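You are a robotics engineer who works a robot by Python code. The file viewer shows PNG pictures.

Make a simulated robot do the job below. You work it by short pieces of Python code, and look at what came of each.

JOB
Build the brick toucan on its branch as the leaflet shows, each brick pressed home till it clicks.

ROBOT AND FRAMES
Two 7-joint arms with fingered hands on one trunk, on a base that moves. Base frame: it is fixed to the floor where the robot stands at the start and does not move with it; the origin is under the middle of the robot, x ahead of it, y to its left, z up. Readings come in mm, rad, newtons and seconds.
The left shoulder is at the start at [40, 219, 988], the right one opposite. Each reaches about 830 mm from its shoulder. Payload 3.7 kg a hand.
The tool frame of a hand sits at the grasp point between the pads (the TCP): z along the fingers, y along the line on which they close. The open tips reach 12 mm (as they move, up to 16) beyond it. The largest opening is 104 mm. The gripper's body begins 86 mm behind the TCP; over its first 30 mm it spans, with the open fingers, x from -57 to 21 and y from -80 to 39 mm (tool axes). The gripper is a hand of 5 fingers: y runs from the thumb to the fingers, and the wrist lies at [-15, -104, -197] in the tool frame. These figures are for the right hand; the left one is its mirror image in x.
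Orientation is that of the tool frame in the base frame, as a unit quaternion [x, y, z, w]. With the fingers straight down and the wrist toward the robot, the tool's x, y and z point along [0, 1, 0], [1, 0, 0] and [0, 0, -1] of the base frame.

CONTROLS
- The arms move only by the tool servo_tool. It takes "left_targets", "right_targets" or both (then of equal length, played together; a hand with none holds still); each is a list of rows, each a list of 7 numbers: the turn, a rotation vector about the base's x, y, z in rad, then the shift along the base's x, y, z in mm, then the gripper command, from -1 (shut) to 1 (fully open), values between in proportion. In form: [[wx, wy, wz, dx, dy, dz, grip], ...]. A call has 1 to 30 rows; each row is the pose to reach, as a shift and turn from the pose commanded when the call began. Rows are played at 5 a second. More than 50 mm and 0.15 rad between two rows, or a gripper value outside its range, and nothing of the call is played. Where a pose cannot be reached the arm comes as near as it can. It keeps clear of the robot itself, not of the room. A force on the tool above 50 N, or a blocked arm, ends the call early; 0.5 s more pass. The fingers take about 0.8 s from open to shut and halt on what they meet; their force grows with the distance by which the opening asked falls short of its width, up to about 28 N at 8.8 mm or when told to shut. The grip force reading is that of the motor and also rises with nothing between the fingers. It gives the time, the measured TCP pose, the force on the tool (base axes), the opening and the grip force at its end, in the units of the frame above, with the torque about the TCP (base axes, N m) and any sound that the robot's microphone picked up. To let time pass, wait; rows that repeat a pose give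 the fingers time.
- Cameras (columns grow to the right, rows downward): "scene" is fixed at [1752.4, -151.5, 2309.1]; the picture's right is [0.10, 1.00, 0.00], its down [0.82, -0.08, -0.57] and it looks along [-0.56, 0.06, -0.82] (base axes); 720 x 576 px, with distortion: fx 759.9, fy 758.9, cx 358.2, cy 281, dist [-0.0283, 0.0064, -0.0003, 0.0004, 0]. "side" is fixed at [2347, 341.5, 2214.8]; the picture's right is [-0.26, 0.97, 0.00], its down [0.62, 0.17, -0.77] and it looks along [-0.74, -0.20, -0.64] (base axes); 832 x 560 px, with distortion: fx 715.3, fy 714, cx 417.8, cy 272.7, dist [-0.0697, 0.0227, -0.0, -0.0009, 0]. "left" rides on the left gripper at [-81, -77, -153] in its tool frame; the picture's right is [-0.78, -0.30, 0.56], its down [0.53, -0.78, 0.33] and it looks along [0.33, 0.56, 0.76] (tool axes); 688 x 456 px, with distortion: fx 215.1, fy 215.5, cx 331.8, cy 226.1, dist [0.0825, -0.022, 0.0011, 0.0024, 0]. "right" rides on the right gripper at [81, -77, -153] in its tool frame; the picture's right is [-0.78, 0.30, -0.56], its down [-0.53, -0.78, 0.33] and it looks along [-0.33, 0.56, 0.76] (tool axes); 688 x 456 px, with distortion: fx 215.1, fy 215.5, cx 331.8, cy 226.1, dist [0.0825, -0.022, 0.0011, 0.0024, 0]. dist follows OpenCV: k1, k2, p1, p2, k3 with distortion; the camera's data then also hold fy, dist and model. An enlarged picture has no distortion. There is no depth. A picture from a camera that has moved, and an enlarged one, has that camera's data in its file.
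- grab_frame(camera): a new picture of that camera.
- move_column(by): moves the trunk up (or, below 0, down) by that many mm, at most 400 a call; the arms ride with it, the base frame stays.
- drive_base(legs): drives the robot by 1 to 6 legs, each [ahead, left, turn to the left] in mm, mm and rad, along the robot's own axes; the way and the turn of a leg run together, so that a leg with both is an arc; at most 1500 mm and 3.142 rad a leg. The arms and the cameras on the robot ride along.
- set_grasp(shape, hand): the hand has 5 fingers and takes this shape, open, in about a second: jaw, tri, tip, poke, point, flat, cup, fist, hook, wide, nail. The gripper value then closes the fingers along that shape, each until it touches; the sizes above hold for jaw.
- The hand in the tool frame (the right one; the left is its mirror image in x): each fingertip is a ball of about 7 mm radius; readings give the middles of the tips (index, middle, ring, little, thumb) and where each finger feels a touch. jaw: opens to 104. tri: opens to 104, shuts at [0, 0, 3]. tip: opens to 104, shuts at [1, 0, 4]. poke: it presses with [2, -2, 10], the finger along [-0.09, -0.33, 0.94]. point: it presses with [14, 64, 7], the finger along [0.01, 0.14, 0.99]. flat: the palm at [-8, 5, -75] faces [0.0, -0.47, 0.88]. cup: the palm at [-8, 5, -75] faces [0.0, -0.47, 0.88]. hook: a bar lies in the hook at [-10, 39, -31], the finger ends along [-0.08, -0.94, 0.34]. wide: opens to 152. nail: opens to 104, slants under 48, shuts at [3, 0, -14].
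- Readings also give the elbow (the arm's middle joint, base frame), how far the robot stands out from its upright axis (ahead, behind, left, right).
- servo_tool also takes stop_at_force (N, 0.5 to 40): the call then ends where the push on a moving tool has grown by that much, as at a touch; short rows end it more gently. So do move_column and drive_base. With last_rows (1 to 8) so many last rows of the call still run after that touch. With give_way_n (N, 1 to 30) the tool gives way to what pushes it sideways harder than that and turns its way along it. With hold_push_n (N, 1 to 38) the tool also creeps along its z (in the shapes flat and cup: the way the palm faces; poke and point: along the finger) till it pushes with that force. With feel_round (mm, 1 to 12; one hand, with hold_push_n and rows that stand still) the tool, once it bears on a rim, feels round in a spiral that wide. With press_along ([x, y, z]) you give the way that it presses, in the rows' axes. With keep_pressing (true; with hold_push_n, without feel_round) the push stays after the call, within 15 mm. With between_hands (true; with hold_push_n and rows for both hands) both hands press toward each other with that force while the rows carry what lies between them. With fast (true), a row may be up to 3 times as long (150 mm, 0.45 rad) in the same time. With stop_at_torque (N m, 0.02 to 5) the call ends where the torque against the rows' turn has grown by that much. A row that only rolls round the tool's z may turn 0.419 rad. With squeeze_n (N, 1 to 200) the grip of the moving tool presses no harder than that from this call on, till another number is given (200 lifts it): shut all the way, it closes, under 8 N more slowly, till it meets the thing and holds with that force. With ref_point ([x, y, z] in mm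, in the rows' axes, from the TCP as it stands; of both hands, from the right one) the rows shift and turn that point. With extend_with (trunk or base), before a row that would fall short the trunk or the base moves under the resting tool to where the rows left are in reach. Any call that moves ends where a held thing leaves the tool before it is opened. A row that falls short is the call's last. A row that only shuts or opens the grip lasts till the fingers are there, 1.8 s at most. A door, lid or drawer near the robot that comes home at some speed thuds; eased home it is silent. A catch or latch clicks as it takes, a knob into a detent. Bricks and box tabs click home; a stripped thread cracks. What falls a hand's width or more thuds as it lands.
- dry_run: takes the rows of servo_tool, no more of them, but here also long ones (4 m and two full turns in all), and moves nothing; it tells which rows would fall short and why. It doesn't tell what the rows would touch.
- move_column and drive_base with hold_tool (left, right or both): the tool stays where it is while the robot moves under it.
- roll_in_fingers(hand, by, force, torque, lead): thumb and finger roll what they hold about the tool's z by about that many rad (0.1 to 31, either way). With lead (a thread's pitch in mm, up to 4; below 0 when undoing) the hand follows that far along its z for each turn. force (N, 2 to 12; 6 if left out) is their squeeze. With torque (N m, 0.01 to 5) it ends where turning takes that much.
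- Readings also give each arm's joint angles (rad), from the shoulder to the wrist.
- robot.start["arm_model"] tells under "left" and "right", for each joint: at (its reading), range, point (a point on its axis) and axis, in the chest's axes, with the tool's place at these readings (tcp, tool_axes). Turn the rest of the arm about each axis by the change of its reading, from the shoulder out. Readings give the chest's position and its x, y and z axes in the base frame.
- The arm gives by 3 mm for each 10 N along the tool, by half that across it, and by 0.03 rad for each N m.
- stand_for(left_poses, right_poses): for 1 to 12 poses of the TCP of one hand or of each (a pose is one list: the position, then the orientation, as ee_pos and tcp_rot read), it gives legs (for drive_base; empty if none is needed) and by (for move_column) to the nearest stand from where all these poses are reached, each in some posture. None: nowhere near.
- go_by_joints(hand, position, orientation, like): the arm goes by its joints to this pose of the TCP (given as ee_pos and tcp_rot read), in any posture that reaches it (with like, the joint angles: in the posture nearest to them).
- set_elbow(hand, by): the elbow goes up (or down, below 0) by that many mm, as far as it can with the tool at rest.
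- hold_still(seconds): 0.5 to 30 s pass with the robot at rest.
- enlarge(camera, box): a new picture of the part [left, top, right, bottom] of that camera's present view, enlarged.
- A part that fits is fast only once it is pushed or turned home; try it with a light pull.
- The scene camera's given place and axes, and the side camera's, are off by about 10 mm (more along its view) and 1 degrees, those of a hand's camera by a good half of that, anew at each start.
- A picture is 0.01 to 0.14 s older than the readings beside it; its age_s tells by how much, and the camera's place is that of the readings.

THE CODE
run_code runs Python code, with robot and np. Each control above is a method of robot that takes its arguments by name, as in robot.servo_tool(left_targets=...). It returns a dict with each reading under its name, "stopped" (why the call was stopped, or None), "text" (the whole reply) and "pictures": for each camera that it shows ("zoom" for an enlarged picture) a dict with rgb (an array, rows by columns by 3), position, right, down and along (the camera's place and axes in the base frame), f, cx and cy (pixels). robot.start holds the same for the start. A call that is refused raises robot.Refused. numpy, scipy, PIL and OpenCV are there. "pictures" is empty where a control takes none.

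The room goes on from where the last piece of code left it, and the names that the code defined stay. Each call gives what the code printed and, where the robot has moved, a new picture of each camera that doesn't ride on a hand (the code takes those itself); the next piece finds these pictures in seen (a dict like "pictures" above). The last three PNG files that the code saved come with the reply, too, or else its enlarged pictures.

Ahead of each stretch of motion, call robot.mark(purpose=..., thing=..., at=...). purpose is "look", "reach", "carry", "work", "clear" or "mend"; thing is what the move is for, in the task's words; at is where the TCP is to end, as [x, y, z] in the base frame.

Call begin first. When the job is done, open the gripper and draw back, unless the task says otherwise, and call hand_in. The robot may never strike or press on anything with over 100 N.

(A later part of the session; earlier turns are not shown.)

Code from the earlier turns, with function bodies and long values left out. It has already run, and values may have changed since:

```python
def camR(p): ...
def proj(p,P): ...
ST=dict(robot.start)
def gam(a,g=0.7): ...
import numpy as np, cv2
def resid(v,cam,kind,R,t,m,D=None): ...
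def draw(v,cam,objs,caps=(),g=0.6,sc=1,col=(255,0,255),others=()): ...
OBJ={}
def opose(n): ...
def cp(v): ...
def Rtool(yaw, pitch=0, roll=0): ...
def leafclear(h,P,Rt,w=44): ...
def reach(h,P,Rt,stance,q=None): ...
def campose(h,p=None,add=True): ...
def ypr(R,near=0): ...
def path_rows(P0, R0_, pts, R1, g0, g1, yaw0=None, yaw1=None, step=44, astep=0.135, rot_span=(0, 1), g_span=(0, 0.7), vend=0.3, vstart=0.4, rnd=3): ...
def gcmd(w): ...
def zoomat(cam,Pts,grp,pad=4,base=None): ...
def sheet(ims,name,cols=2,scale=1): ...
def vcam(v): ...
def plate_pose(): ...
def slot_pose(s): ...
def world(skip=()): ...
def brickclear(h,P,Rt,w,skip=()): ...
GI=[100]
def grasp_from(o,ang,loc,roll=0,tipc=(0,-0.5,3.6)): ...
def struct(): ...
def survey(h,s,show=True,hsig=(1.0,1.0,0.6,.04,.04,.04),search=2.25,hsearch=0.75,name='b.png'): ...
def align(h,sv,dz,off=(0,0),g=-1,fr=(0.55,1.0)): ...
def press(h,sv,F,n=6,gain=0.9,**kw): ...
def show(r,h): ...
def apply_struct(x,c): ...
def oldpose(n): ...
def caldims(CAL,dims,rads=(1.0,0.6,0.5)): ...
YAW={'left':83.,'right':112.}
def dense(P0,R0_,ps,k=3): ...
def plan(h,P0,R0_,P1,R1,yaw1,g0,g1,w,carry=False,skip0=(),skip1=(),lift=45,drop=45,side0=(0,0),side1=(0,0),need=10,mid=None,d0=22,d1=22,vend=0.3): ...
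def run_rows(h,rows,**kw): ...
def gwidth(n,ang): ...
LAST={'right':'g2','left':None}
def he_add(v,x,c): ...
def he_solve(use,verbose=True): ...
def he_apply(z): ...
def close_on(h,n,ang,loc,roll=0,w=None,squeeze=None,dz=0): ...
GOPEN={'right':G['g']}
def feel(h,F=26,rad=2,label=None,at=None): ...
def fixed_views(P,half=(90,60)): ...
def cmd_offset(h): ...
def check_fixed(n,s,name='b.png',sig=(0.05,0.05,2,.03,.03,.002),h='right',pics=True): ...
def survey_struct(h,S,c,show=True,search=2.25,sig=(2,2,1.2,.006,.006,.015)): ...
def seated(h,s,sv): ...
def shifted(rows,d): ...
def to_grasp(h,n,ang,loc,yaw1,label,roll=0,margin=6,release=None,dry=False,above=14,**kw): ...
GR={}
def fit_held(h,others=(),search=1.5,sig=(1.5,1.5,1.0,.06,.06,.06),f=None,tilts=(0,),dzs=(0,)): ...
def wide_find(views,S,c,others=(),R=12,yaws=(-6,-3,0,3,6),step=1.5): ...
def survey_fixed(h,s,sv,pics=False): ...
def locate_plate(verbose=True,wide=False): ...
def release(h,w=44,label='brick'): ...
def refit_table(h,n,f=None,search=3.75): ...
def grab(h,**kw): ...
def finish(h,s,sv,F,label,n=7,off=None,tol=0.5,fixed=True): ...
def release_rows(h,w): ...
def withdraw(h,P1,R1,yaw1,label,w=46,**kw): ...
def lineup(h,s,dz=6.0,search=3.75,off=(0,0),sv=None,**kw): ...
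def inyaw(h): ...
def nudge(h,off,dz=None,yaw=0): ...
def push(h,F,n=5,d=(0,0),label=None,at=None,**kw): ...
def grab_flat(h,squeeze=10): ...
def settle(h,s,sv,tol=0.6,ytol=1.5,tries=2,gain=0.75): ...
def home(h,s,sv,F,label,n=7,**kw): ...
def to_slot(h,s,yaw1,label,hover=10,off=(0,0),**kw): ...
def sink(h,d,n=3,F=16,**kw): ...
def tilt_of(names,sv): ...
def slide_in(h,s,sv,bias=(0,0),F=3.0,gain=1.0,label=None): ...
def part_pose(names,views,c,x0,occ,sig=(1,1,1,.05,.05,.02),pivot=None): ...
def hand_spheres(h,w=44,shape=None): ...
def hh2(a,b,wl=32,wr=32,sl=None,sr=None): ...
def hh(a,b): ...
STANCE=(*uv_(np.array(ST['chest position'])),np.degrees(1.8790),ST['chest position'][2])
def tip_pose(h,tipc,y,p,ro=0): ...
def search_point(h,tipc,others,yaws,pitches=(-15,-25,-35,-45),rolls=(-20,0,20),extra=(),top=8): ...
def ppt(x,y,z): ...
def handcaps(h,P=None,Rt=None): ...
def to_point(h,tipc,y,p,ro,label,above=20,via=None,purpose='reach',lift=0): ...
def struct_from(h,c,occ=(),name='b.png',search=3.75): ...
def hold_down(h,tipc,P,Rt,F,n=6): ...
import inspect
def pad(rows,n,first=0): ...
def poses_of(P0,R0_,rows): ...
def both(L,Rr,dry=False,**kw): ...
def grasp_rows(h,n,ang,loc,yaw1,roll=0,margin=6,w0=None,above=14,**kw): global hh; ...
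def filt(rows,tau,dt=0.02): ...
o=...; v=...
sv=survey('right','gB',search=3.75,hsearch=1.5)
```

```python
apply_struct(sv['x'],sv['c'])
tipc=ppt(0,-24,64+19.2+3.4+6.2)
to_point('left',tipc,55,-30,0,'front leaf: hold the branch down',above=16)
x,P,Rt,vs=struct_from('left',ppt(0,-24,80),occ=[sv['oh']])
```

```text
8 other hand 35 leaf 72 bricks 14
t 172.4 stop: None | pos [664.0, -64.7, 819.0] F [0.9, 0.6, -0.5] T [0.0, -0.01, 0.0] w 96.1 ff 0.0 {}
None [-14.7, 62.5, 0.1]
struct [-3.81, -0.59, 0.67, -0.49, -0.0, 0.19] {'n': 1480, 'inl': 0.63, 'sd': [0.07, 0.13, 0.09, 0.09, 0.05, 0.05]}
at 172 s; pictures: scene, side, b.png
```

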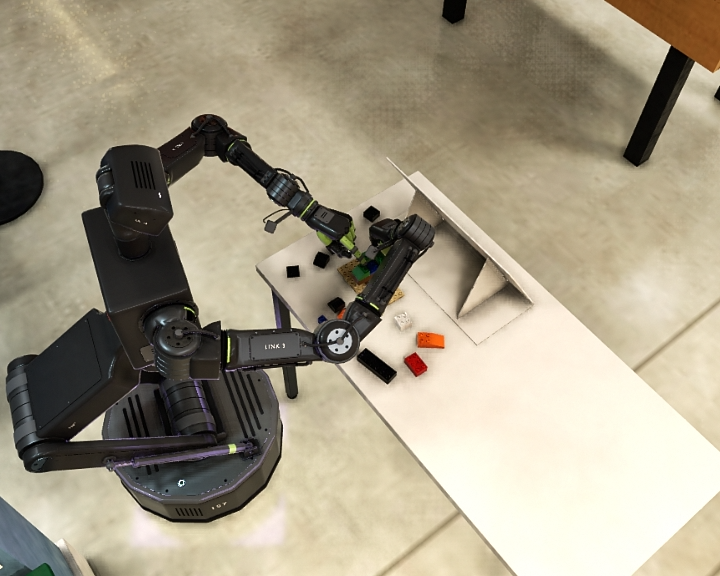

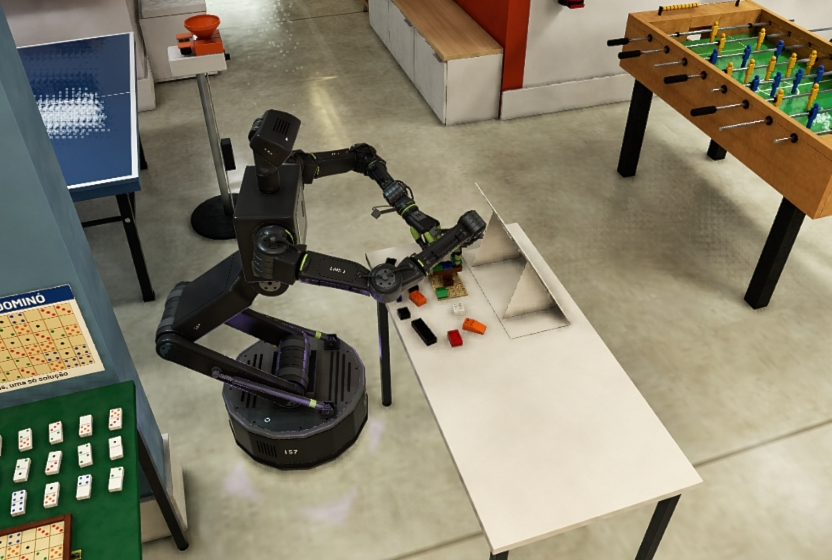

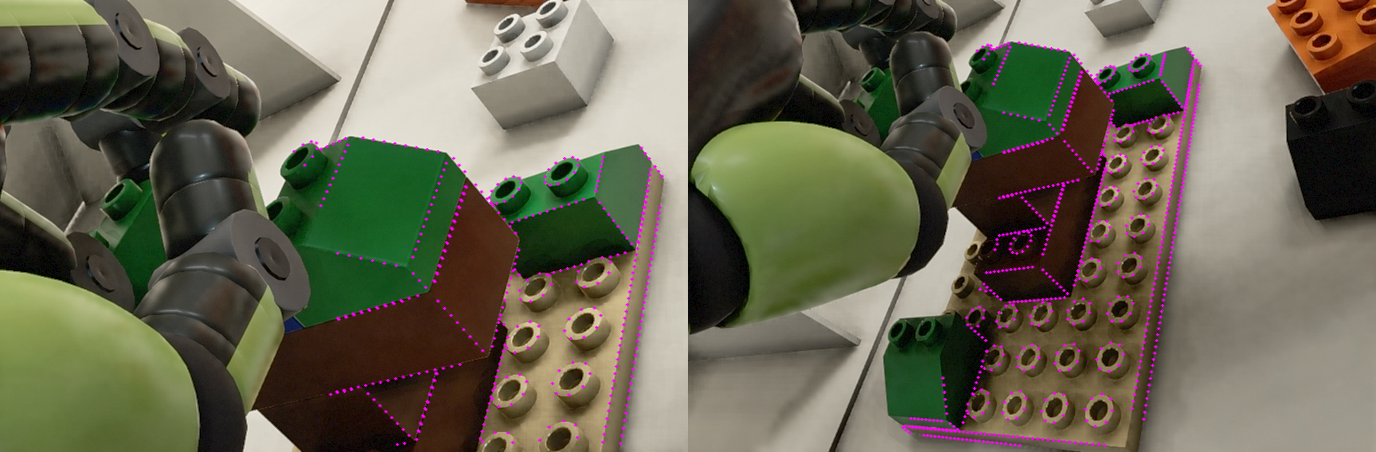

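```python
import cv2
def ballpic(v,C,r=7,col=(255,0,255)):
    cm=vcam(v); im=np.ascontiguousarray(gam(np.asarray(v['p']['rgb']),0.6)); pos,Rc=cm
    for c in np.atleast_2d(C):
        pts=c+r*(np.cos(np.linspace(0,6.28,40))[:,None]*Rc[0]+np.sin(np.linspace(0,6.28,40))[:,None]*Rc[1])
        for u in vproj(v,cm,pts): cv2.circle(im,(int(u[0]),int(u[1])),1,col,-1)
    return im
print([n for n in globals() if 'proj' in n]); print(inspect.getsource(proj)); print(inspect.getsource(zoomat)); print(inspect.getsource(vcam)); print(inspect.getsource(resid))
```

```text
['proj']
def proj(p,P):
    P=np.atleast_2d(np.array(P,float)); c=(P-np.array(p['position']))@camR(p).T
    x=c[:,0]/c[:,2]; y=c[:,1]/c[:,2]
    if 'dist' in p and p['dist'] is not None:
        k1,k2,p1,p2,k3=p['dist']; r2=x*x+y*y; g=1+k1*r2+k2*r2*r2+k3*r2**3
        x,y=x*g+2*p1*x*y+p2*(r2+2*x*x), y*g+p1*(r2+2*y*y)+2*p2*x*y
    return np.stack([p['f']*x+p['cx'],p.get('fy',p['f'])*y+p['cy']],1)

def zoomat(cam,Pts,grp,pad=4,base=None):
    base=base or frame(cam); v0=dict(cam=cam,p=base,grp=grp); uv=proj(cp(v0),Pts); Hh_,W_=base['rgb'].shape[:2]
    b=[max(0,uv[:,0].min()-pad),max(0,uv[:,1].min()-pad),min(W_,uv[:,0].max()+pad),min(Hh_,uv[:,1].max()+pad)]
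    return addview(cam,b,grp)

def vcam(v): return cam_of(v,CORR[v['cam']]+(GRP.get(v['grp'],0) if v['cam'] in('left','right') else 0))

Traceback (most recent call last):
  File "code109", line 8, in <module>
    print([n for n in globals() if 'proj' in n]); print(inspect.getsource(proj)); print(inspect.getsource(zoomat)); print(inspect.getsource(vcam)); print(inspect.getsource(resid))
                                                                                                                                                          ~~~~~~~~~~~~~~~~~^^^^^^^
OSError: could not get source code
at 172 s; pictures: none, as the robot has not moved
```

```python
def ballpic(v,C,r=7,col=(255,0,255)):
    p=cp(v); im=np.ascontiguousarray(gam(np.asarray(v['p']['rgb']),0.6)); Rc=camR(p)
    for c in np.atleast_2d(C):
        pts=c+r*(np.cos(np.linspace(0,6.28,40))[:,None]*Rc[0]+np.sin(np.linspace(0,6.28,40))[:,None]*Rc[1])
        for u in proj(p,pts): cv2.circle(im,(int(u[0]),int(u[1])),1,col,-1)
    return im
def tipw(h,i=0):
    P,Rt=campose(h); return P+Rt@np.array(ST[h+'_fingertips'][i])
T=tipw('left'); print(plate_pose()[1].T@(T-plate_pose()[2]))
GI[0]+=1; box=T+np.array([[a,b,c] for a in(-25,25) for b in(-25,25) for c in(-30,15)])
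vr=zoomat('right',box,GI[0]); FV=fixed_views(T-[0,0,10])
sheet([ballpic(vr,T),ballpic(FV[0],T)[:456],ballpic(FV[1],T)[:456,:720]],'a.png',cols=3)
```

```text
[ -0.71 -24.95 109.44]
at 172 s; pictures: none, as the robot has not moved
```

```python
from PIL import Image
ims=[ballpic(vr,T),ballpic(FV[0],T)[:456]]
print([i.shape for i in ims]); Image.fromarray(np.hstack([i[:min(j.shape[0] for j in ims)] for i in ims])).save('c.png')
```

```text
[(452, 688, 3), (456, 720, 3)]
at 172 s; pictures: c.png
```

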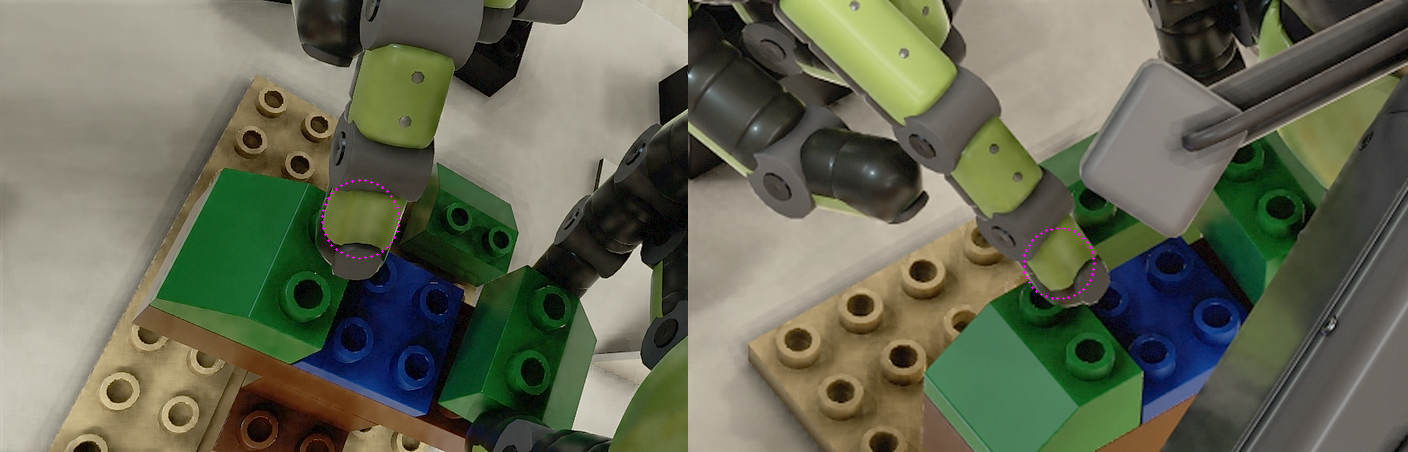

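```python
robot.mark(purpose='work',thing='front leaf: hold the branch down',at=[float(a) for a in tip_pose('left',tipc,55,-30)[0]])
P,Rt=campose('left'); PT=np.array([14.7,62.7,0.0])
r=hold_down('left',tipc+[-1,0,1.0],P,Rt,6,n=5); print(r.get('heard'))
print(plate_pose()[1].T@(tipw('left')-plate_pose()[2]))
sv=survey('right','gB',search=2.25,hsearch=0.75)
```

```text
to go [ -0.93   1.08 -15.83]
t 173.1 stop: None | pos [662.2, -61.0, 802.2] F [-0.1, -0.3, 0.2] T [0.04, -0.04, -0.02] w 96.1 ff 0.1 {}
t 174.6 stop: None | pos [662.1, -62.0, 796.7] F [-0.7, -1.5, 4.9] T [0.21, -0.24, -0.03] w 0.0 ff 0.1 {}
[] [-0.78, -0.78, 2.86] [-13.5, 65.4, -1.2] [-18.1, 30.9, -26.6]
[[-15.9, 65.3, 3.0], None, None, None, None]
tip now [ 2.88  2.69 -0.59]
None
[  2.01 -20.81  93.21]
held 0 0 [-0.09, 0.26, 0.16, 0.53, -0.1, 1.83] {'n': 133, 'inl': 0.64, 'sd': [0.3, 0.12, 0.4, 0.26, 0.28, 0.28]} in tool [-3.92 -0.73 15.79]
struct [1.35, 1.09, -0.55, -0.22, 0.24, 0.11] {'n': 1905, 'inl': 0.72, 'sd': [0.04, 0.03, 0.09, 0.04, 0.03, 0.03]} 
 brick off seat (plate XYZ) [-2.73  0.92 10.9 ] turn [ 0.08 -0.85 -2.64]
at 175 s; pictures: scene, side, b.png
```

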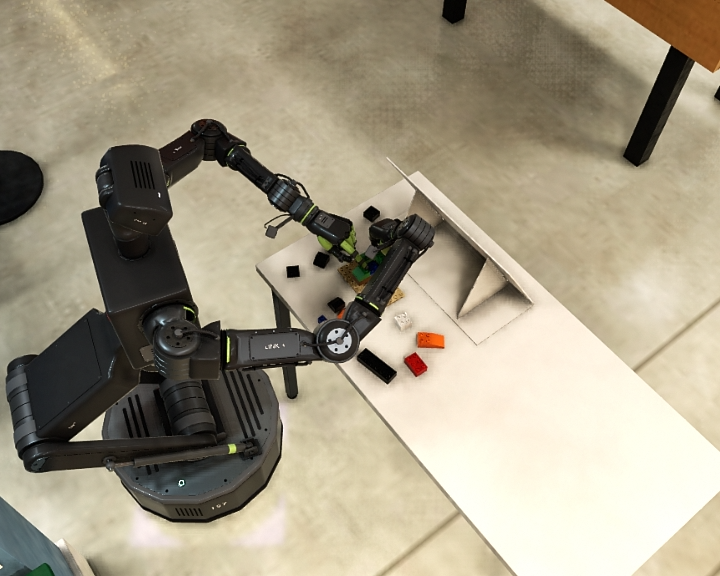

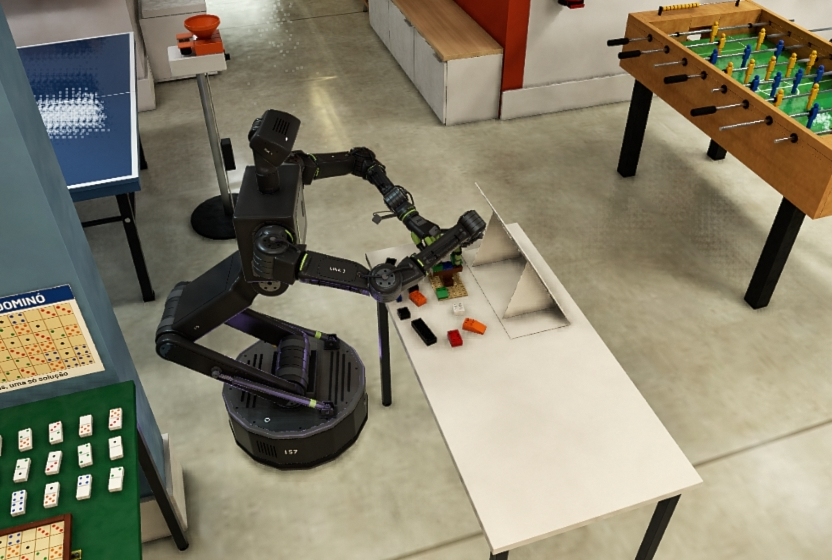

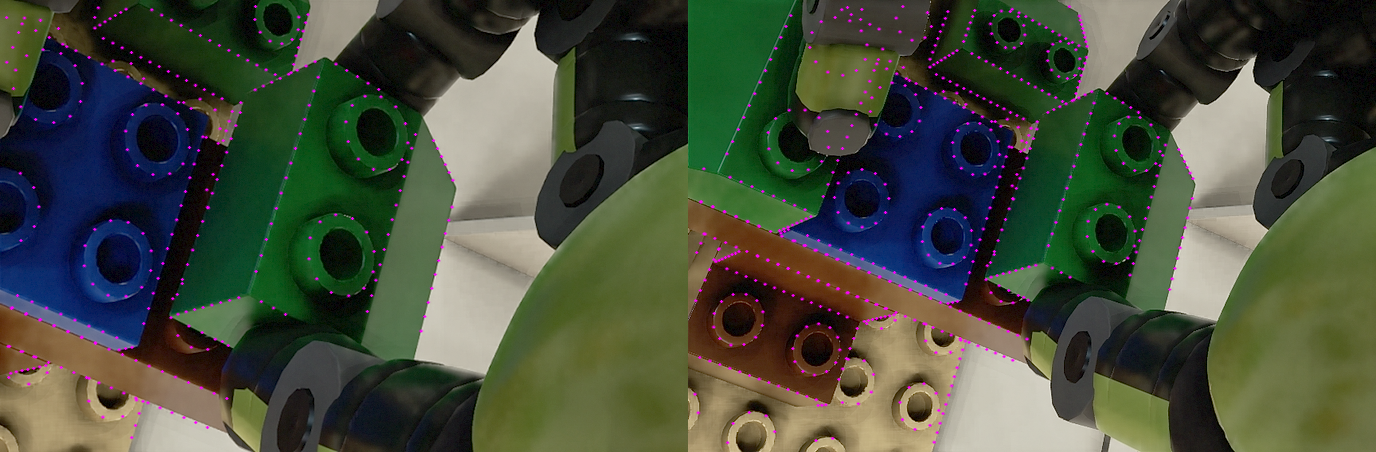

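```python
robot.mark(purpose='carry',thing='green slope (back leaf)',at=[float(a) for a in sv['Ps']])
sv=lineup('right','gB',dz=6.0,off=(0,0.7),sv=sv); print(ST['left_force'],ST.get('left_still pressing with'),plate_pose()[1].T@(tipw('left')-plate_pose()[2]))
```

```text
t 175.5 stop: None | pos [679.5, 18.6, 824.9] F [-0.2, 0.7, -0.8] T [-0.05, -0.02, -0.01] w 23.5 ff 19.7 {}
held 0 0 [0.05, -0.06, 0.12, -0.0, 0.07, 0.19] {'n': 134, 'inl': 0.68, 'sd': [0.32, 0.11, 0.42, 0.27, 0.29, 0.3]} in tool [-3.85 -0.71 15.67]
struct [0.3, 1.59, 0.32, 0.07, 0.23, -0.06] {'n': 1844, 'inl': 0.7, 'sd': [0.05, 0.03, 0.1, 0.04, 0.03, 0.03]} 
 brick off seat (plate XYZ) [0.07 0.32 5.82] turn [-0.37  0.11  0.4 ]
[0.2, -0.1, 4.8] 6 [ -1.32 -21.94  90.4 ]
at 175 s; pictures: scene, side, b.png
```

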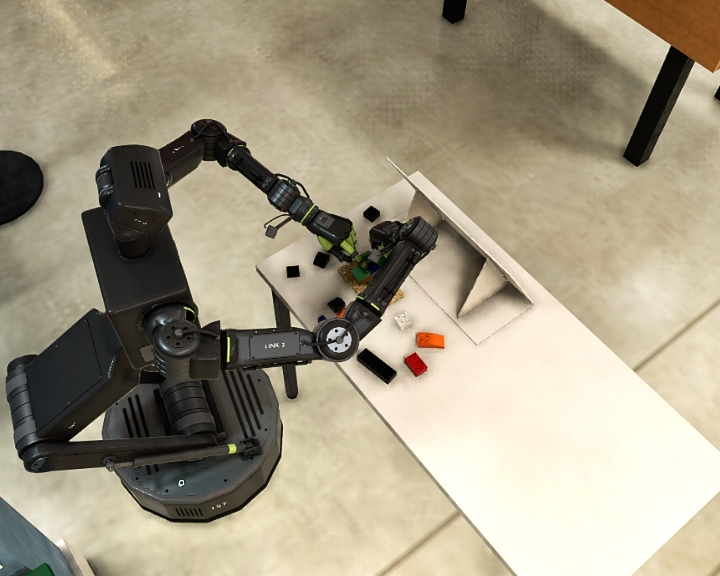

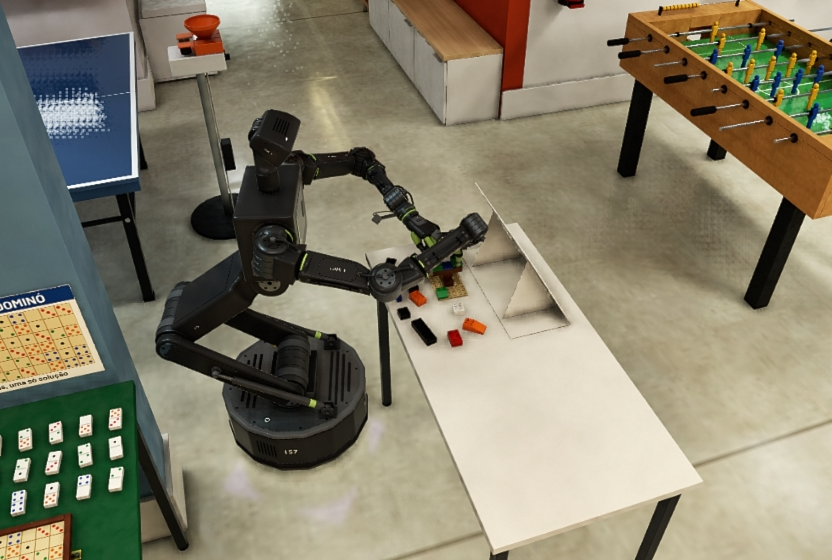

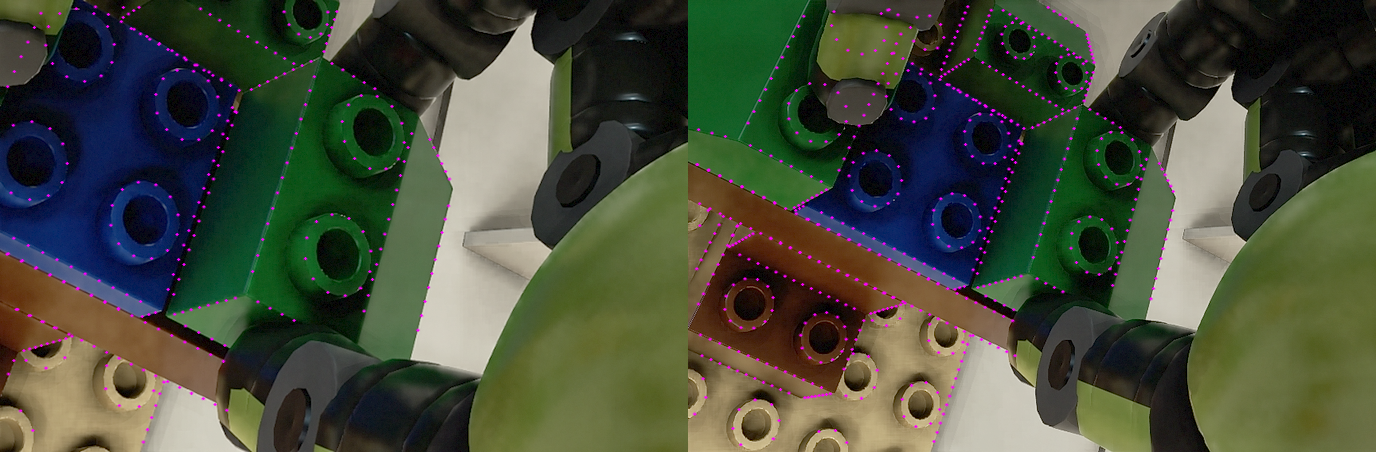

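```python
apply_struct(sv['x'],sv['c'])
sv=slide_in('right','gB',sv,bias=(0,0.25),F=4,label='green slope (back leaf)'); print(ST['left_force'],plate_pose()[1].T@(tipw('left')-plate_pose()[2]))
```

```text
t 176.6 stop: None | pos [678.3, 18.9, 822.3] F [-0.1, -1.8, 3.3] T [-0.03, 0.0, 0.0] w 23.7 ff 20.2 {}
[] None [-0.4, 19.2, 4.3] [-1.8, -20.8, 2.5]
held 0 0 [0.14, -0.17, 0.39, 0.27, 0.31, 0.03] {'n': 120, 'inl': 0.61, 'sd': [0.43, 0.15, 0.57, 0.27, 0.32, 0.31]} in tool [-3.71 -0.72 15.25]
struct [0.49, -0.84, 0.76, 0.07, 0.15, -0.03] {'n': 1794, 'inl': 0.73, 'sd': [0.05, 0.03, 0.1, 0.04, 0.03, 0.03]} 
 brick off seat (plate XYZ) [-0.19  0.04  3.44] turn [0.12 0.28 0.49]
[-0.3, 1.1, 6.3] [ -2.1  -23.52  90.19]
at 177 s; pictures: scene, side, b.png
```

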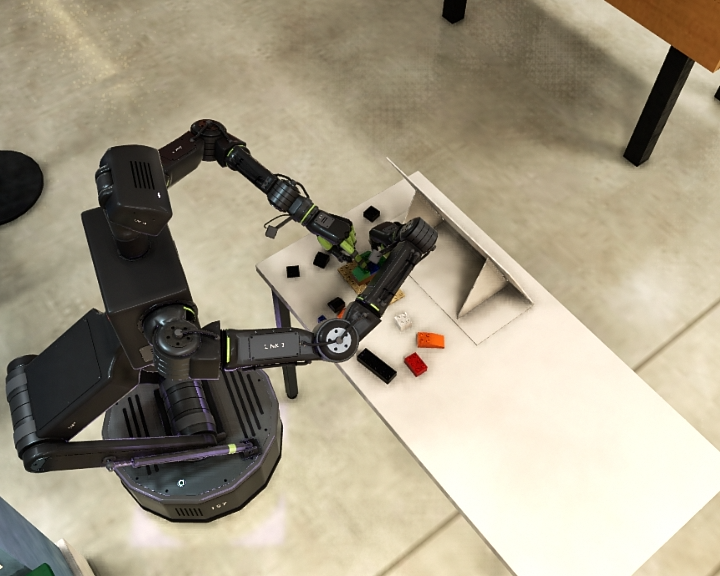

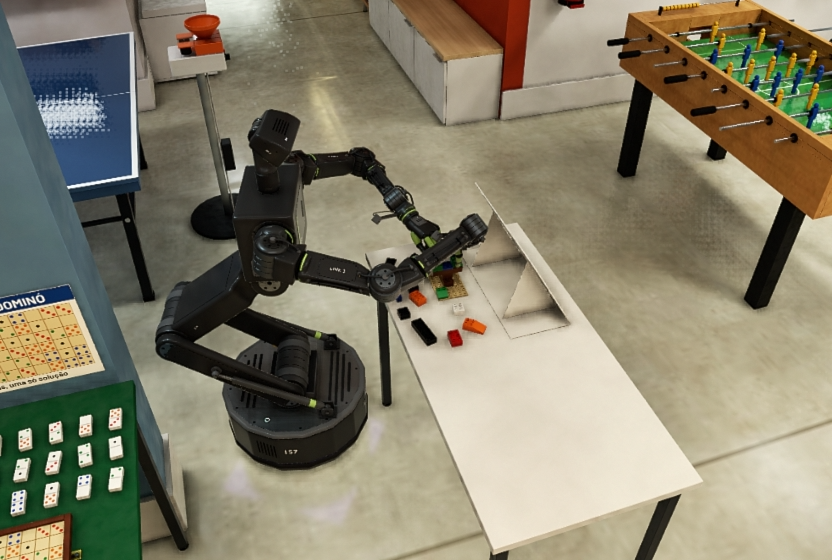

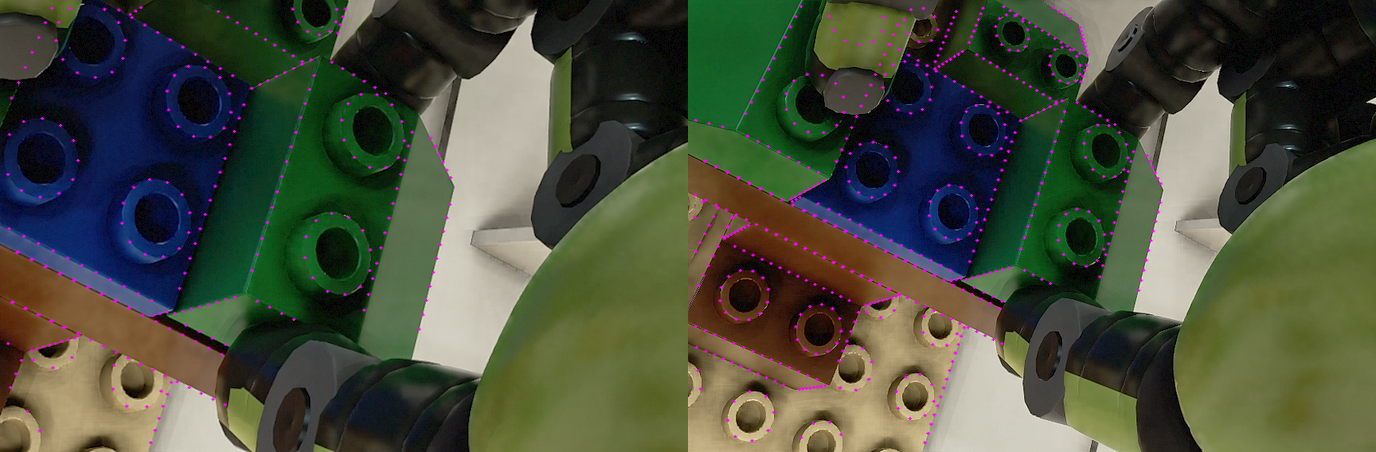

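```python
sv=home('right','gB',sv,17,'green slope (back leaf)',n=8); print(sv['click'],ST['left_force'])
```

```text
t 178.5 stop: None | pos [678.4, 18.0, 818.0] F [1.4, -1.1, 16.6] T [0.02, -0.08, 0.03] w 24.5 ff 20.0 {'heard': 'click'}
['heard: click'] [0.9, -0.68, 12.97] [0.2, 18.9, 4.1] [-0.6, -21.1, 3.2]
[[0.7, 15.9, 4.0], None, None, None, [-0.9, -15.8, 2.9]]
held 0 0 [0.17, 0.2, 1.0, -0.33, -0.62, -0.1] {'n': 118, 'inl': 0.77, 'sd': [0.46, 0.16, 0.6, 0.27, 0.31, 0.31]} in tool [-3.69 -1.04 14.29]
struct [0.45, -0.62, 0.92, -0.24, 0.06, 0.02] {'n': 1802, 'inl': 0.73, 'sd': [0.05, 0.03, 0.1, 0.04, 0.03, 0.03]} 
 brick off seat (plate XYZ) [-0.35  0.3  -0.43] turn [0.24 0.08 0.41]
True [-0.5, 1.4, 6.7]
at 179 s; pictures: scene, side, b.png
```

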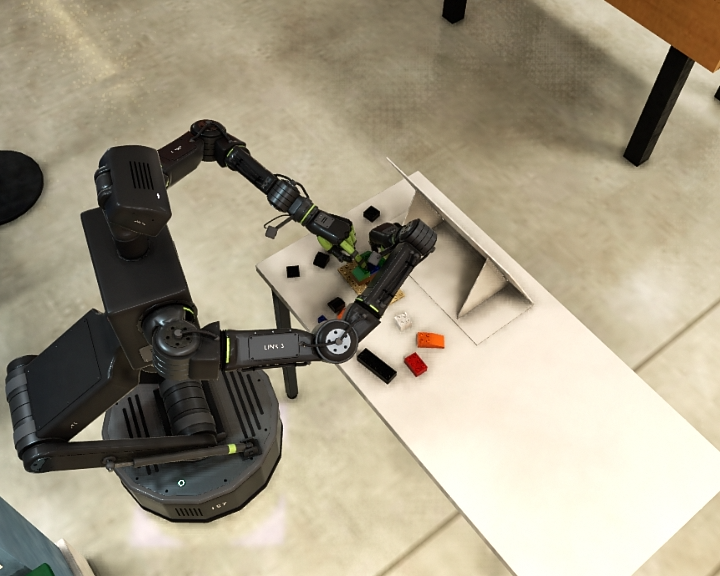

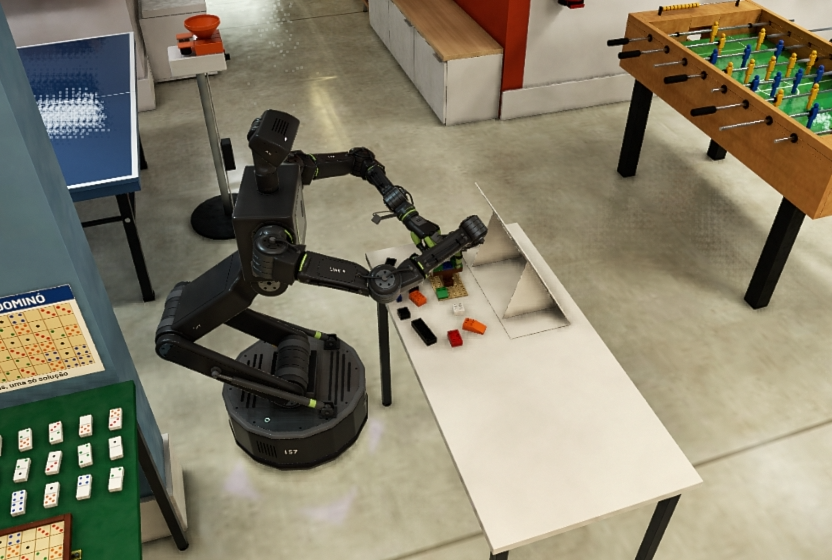

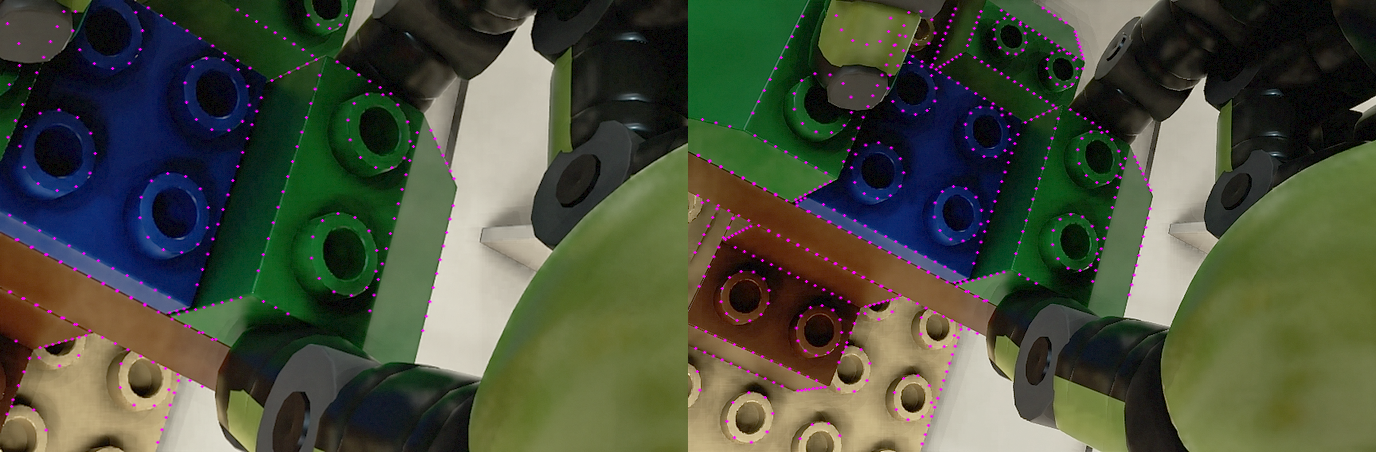

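```python
seated('right','gB',sv)
def nohh(f,*a,**k):
    global hh; h0=hh; hh=lambda a,b:999
    try: return f(*a,**k)
    finally: hh=h0
def leave(h,w,hold=0,up=(11,27)):
    co=cmd_offset(h).mean(0); u=max(0,-co[2]-0.3); g=gcmd(w); xy=[-co[0]*0.5,-co[1]*0.5]
    rows=([[0,0,0,0,0,u*0.7,-1]] if u>2 else [])+[[0,0,0,*xy,u,-1]]*hold+[[0,0,0,*xy,u,g],[0,0,0,*xy,u+1,g]]+[[0,0,0,*xy,u+z,g] for z in up]
    return [[float(x) for x in r] for r in rows],co
def next_rows(h,n,ang,loc,yaw1,w0=44,hold=0,roll=0,margin=6,above=14,up=(11,27),**kw):
    P0,R0_=campose(h); w=gwidth(n,ang)+2*margin; Pg,Rg=grasp_from(opose(n),ang,loc,roll); g1=gcmd(w)
    print(n,'yaw',round(ypr(Rg,yaw1)[0],1),'finger room',round(brickclear(h,Pg,Rg,w,(n,)),1))
    pre,co=leave(h,w0,hold,up); z=up[-1]; kw.setdefault('drop',36); kw.setdefault('d1',12); kw.setdefault('lift',24); kw.setdefault('d0',6)
    rows,ps=nohh(plan,h,P0+[0,0,z],R0_,Pg+[0,0,above],Rg,yaw1,gcmd(w0),g1,max(w,w0),skip0=(LAST[h],),skip1=(n,),vend=0.45,**kw)
    def done(): YAW[h]=ypr(Rg,yaw1)[0]; GOPEN[h]=g1; GR[h]=(n,ang,loc,roll)
    return pre+shifted(rows,np.array([0,0,z])-co),Pg,done
def unpoint_rows(h,P1,R1,yaw1,wait=1,via=()):
    P0,R0_=campose(h); co=cmd_offset(h)[1:].mean(0); u=max(0,-co[2])
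    pre=[[0,0,0,0,0,0,1]]*wait+[[0,0,0,0,0,u+3,1],[0,0,0,0,0,u+18,1]]; A=P0+[0,0,18]
    rows,ps=path_rows(A,R0_,[A+[0,0,25]]+[np.array(v,float) for v in via]+[np.array(P1,float)],R1,1,1,yaw0=YAW[h],yaw1=yaw1,rot_span=(0.15,1),vstart=0.5)
    print(h,'clear',[int(brickclear(h,P,R,32)) for P,R in ps],'leaf',int(min(leafclear(h,P,R) for P,R in ps)))
    return [[float(x) for x in r] for r in pre]+shifted(rows,np.array([0,0,18])-co)
print(OBJ['r23'],gwidth('r23',180))
Rr,Pg,done=next_rows('right','r23',180,(0,0,14),209,hold=2)
PW=np.array([470,-130,860.]); RW=Rtool(50,0)
L=unpoint_rows('left',PW,RW,50)
both(L,Rr,dry=True)
# can the left hand do k24, ks2 and k1?
for n,ang,loc,s,y in(('k24',-90,(0,0,14),'k24',30),('ks2',-90,(-2.5,0,12.5),'ksT',120),('k1',0,(0,0,14),'kA',44)):
    P,R=grasp_from(opose(n),ang,loc,0); q,e,mg=reach('left',P,R,STANCE); print(n,P,ypr(R,y),round(e,1),mg.min().round(2),mg.argmin()+1,'room',brickclear('left',P,R,44,(n,)).round(1),'leaf',leafclear('left',P,R).round())
    P=slot_pose(s)[1]+[0,0,14]; R=Rtool(120); q,e,mg=reach('left',P,R,STANCE); print('   at slot',round(e,1),mg.min().round(2),mg.argmin()+1)
```

```text
{'kind': ('b', 3, 2), 'x': array([936.71,  76.14,   0.52])} 47.40450698255246
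r23 yaw 209.5 finger room 27.9
plan rows 9 extra 0 clear [26, 19, 31, 59, 55, 44, 31, 34, 28] leaf 59 other hand 999
left clear [34, 51, 78, 94, 90, 91, 94] leaf 117
rows 16 hands apart [34, 34, 35, 31, 29, 50, 83, 124, 180, 230, 267, 306, 345, 379, 397, 398]
every row is in reach
k24 [570.61 -77.79 757.33] [30.23  0.    0.  ] 0.0 0.81 6 room -0.6 leaf 95.0
   at slot 0.0 0.44 2
ks2 [756.89 -95.71 755.83] [122.62   0.     0.  ] 0.1 0.32 2 room -2.3 leaf 154.0
   at slot 0.0 0.51 6
k1 [478.65  15.84 757.33] [44.27  0.    0.  ] 0.0 0.77 6 room 70.4 leaf 34.0
   at slot 0.0 0.48 2
at 179 s; pictures: scene, side
```

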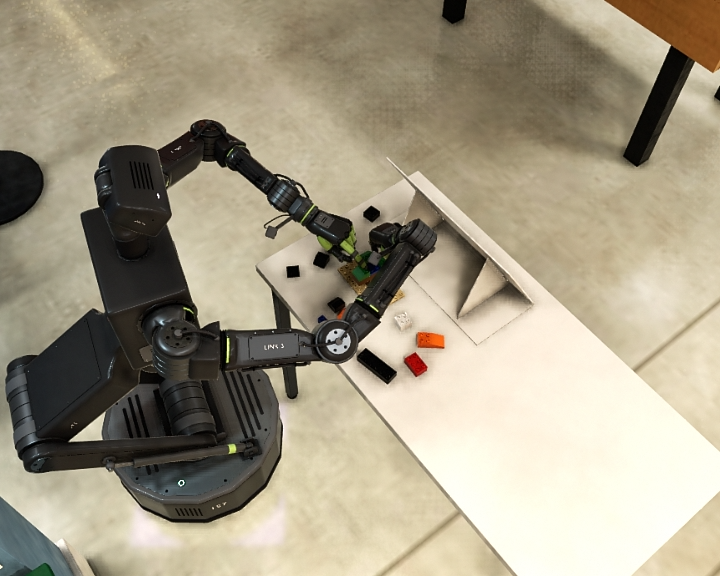

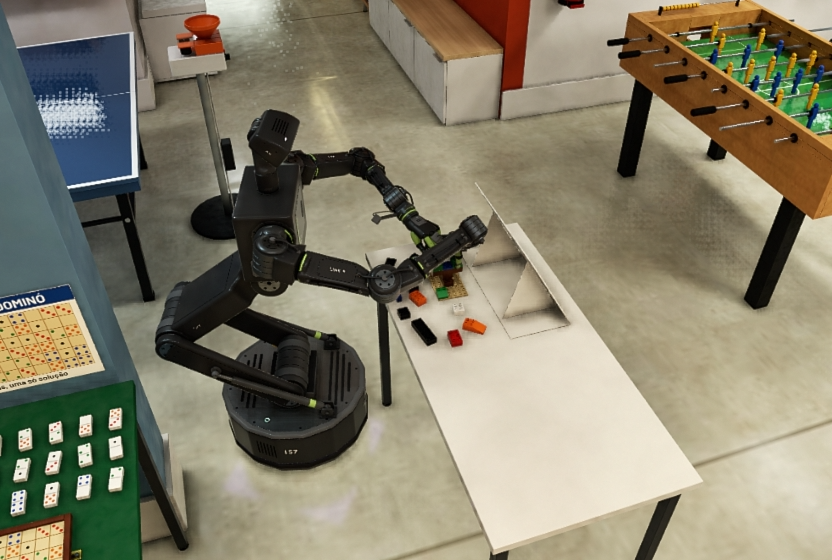

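```python
robot.mark(purpose='reach',thing='red 2x3 brick',at=[float(x) for x in Pg])
r=both(L,Rr); done(); YAW['left']=50; print(r.get('heard'))
FV=locate_plate()
sheet([draw(v,vcam(v),struct(),v['caps'])[:563] for v in FV],'a.png')
```

```text
rows 16 hands apart [34, 34, 35, 31, 29, 50, 83, 124, 180, 230, 267, 306, 345, 379, 397, 398]
every row is in reach
t 182.9 stop: None | pos [468.0, -131.4, 861.2] F [-0.2, -0.1, 0.1] T [-0.01, 0.03, 0.02] w 0.1 ff 0.0 {}
t 182.9 stop: None | pos [936.0, 75.4, 770.5] F [-0.4, -1.1, -0.1] T [0.01, 0.01, 0.0] w 58.5 ff 0.0 {}
None
plate [-1.42, -1.27, -0.48, -0.06, -0.03, -1.11] {'n': 3490, 'inl': 0.75, 'sd': [0.06, 0.03, 0.07, 0.03, 0.03, 0.03]} -> [693.42  -7.18] 28.97
at 183 s; pictures: scene, side, a.png
```

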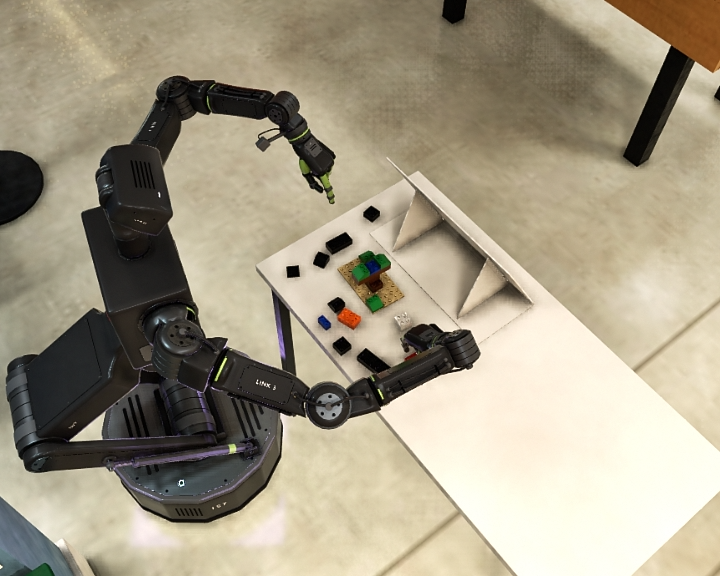

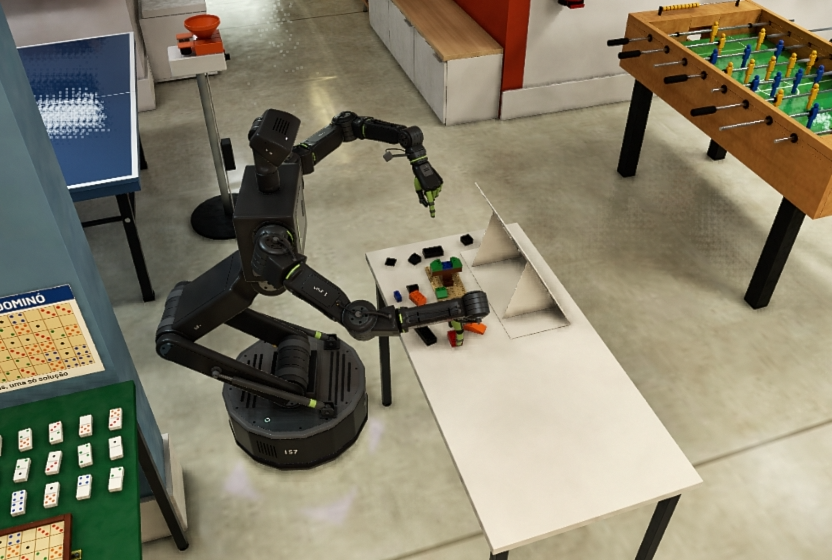

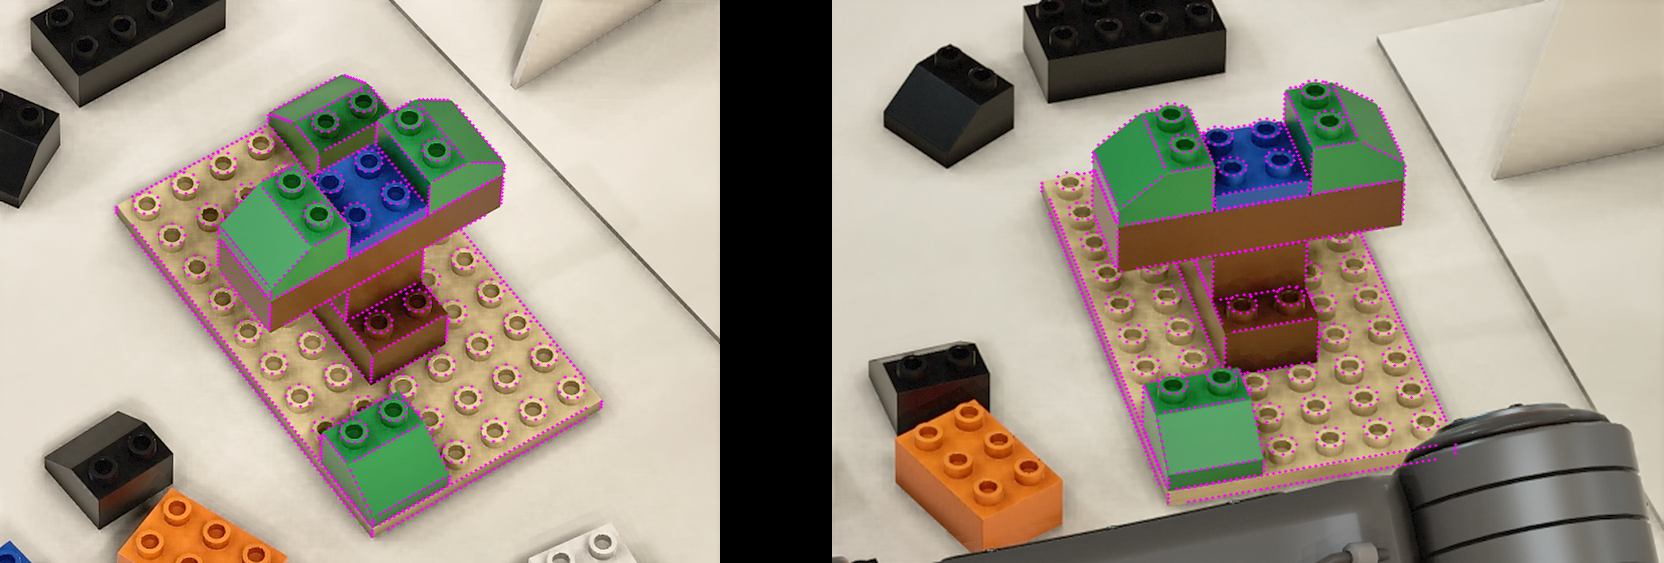

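```python
v,o=grab('right',squeeze=20); print(inyaw('right'))
v,o=fit_held('right',sig=(1.5,1.5,0.7,.03,.03,.06),others=world(),search=1.5); print(inyaw('right'))
sheet([draw(v,vcam(v),[o],v['caps'])],'a.png',cols=1)
```

```text
r23 on table [0.35, 0.44, -0.1, -0.0, 0.01, 0.09] {'n': 260, 'inl': 0.9, 'sd': [0.13, 0.06, 0.19, 0.1, 0.1, 0.11]}
to go (tool axes) [-1.1  -0.56 13.11]
t 185.1 stop: None | pos [936.5, 76.7, 757.1] F [0.8, 0.1, 0.2] T [-0.04, 0.04, -0.01] w 39.5 ff 20.4 {}
grasp error (tool axes) [1.79 0.45 0.12] [-0.4, 27.4, 3.8] [-0.4, -29.0, 3.3] [[-0.7, 23.2, 4.5], None, None, None, [0.1, -24.2, 2.3]]
held 0 0 [1.58, -1.33, 0.35, 0.03, 0.24, 0.39] {'n': 229, 'inl': 0.74, 'sd': [0.19, 0.07, 0.25, 0.2, 0.23, 0.14]} in tool [ 0.17 -1.57 17.13]
-0.36
held 0 0 [0.16, -0.04, 0.2, -0.03, -0.08, -0.07] {'n': 230, 'inl': 0.81, 'sd': [0.2, 0.06, 0.25, 0.2, 0.22, 0.14]} in tool [ 0.3  -1.7  16.93]
-0.29
at 185 s; pictures: scene, side, a.png
```

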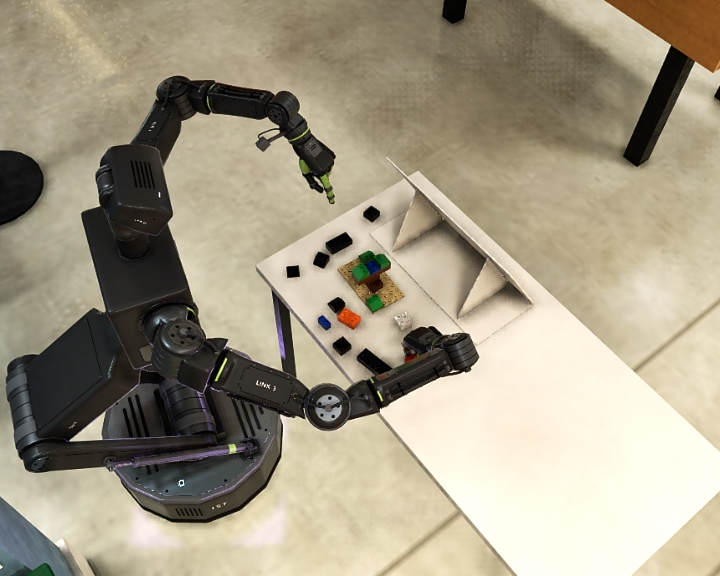

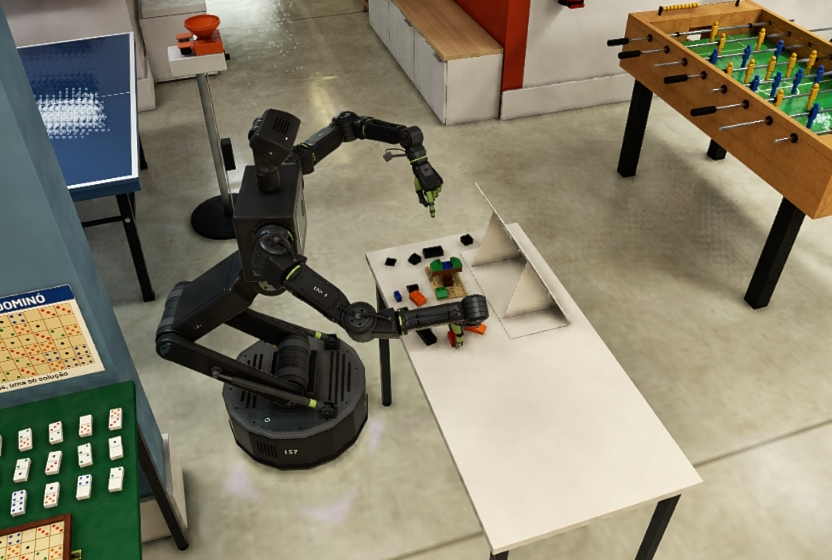

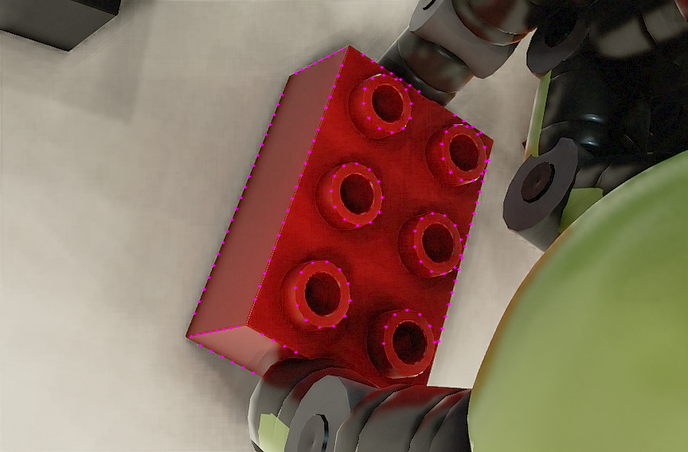

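```python
to_slot('right','r23',209,'red 2x3 brick',hover=21,drop=32)
sv=survey('right','r23',search=3.75,hsearch=1.5)
```

```text
seat tool [684.73 -11.69 827.05] [208.68   0.29  -0.14] finger room at seat 2.6
plan rows 10 extra 0 clear [28, 28, 39, 51, 58, 32, 19, 24, 16, 4] leaf 82 other hand 134
t 188.2 stop: None | pos [683.5, -9.8, 849.6] F [-0.1, 0.1, 0.7] T [0.03, -0.03, 0.02] w 38.8 ff 19.6 {}
[1.375, 0.332, -0.962, 1.159, 1.709, -1.623, -0.951] None
held 0 0 [0.05, 0.04, 0.11, -0.02, 0.06, -0.22] {'n': 227, 'inl': 0.74, 'sd': [0.19, 0.07, 0.25, 0.22, 0.23, 0.15]} in tool [ 0.29 -1.75 16.82]
struct [0.47, 0.66, 0.88, -0.14, -0.07, -0.01] {'n': 2294, 'inl': 0.8, 'sd': [0.04, 0.03, 0.1, 0.03, 0.03, 0.03]} 
 brick off seat (plate XYZ) [-1.11  1.18 22.3 ] turn [ 0.15  0.02 -0.19]
at 188 s; pictures: scene, side, b.png
```

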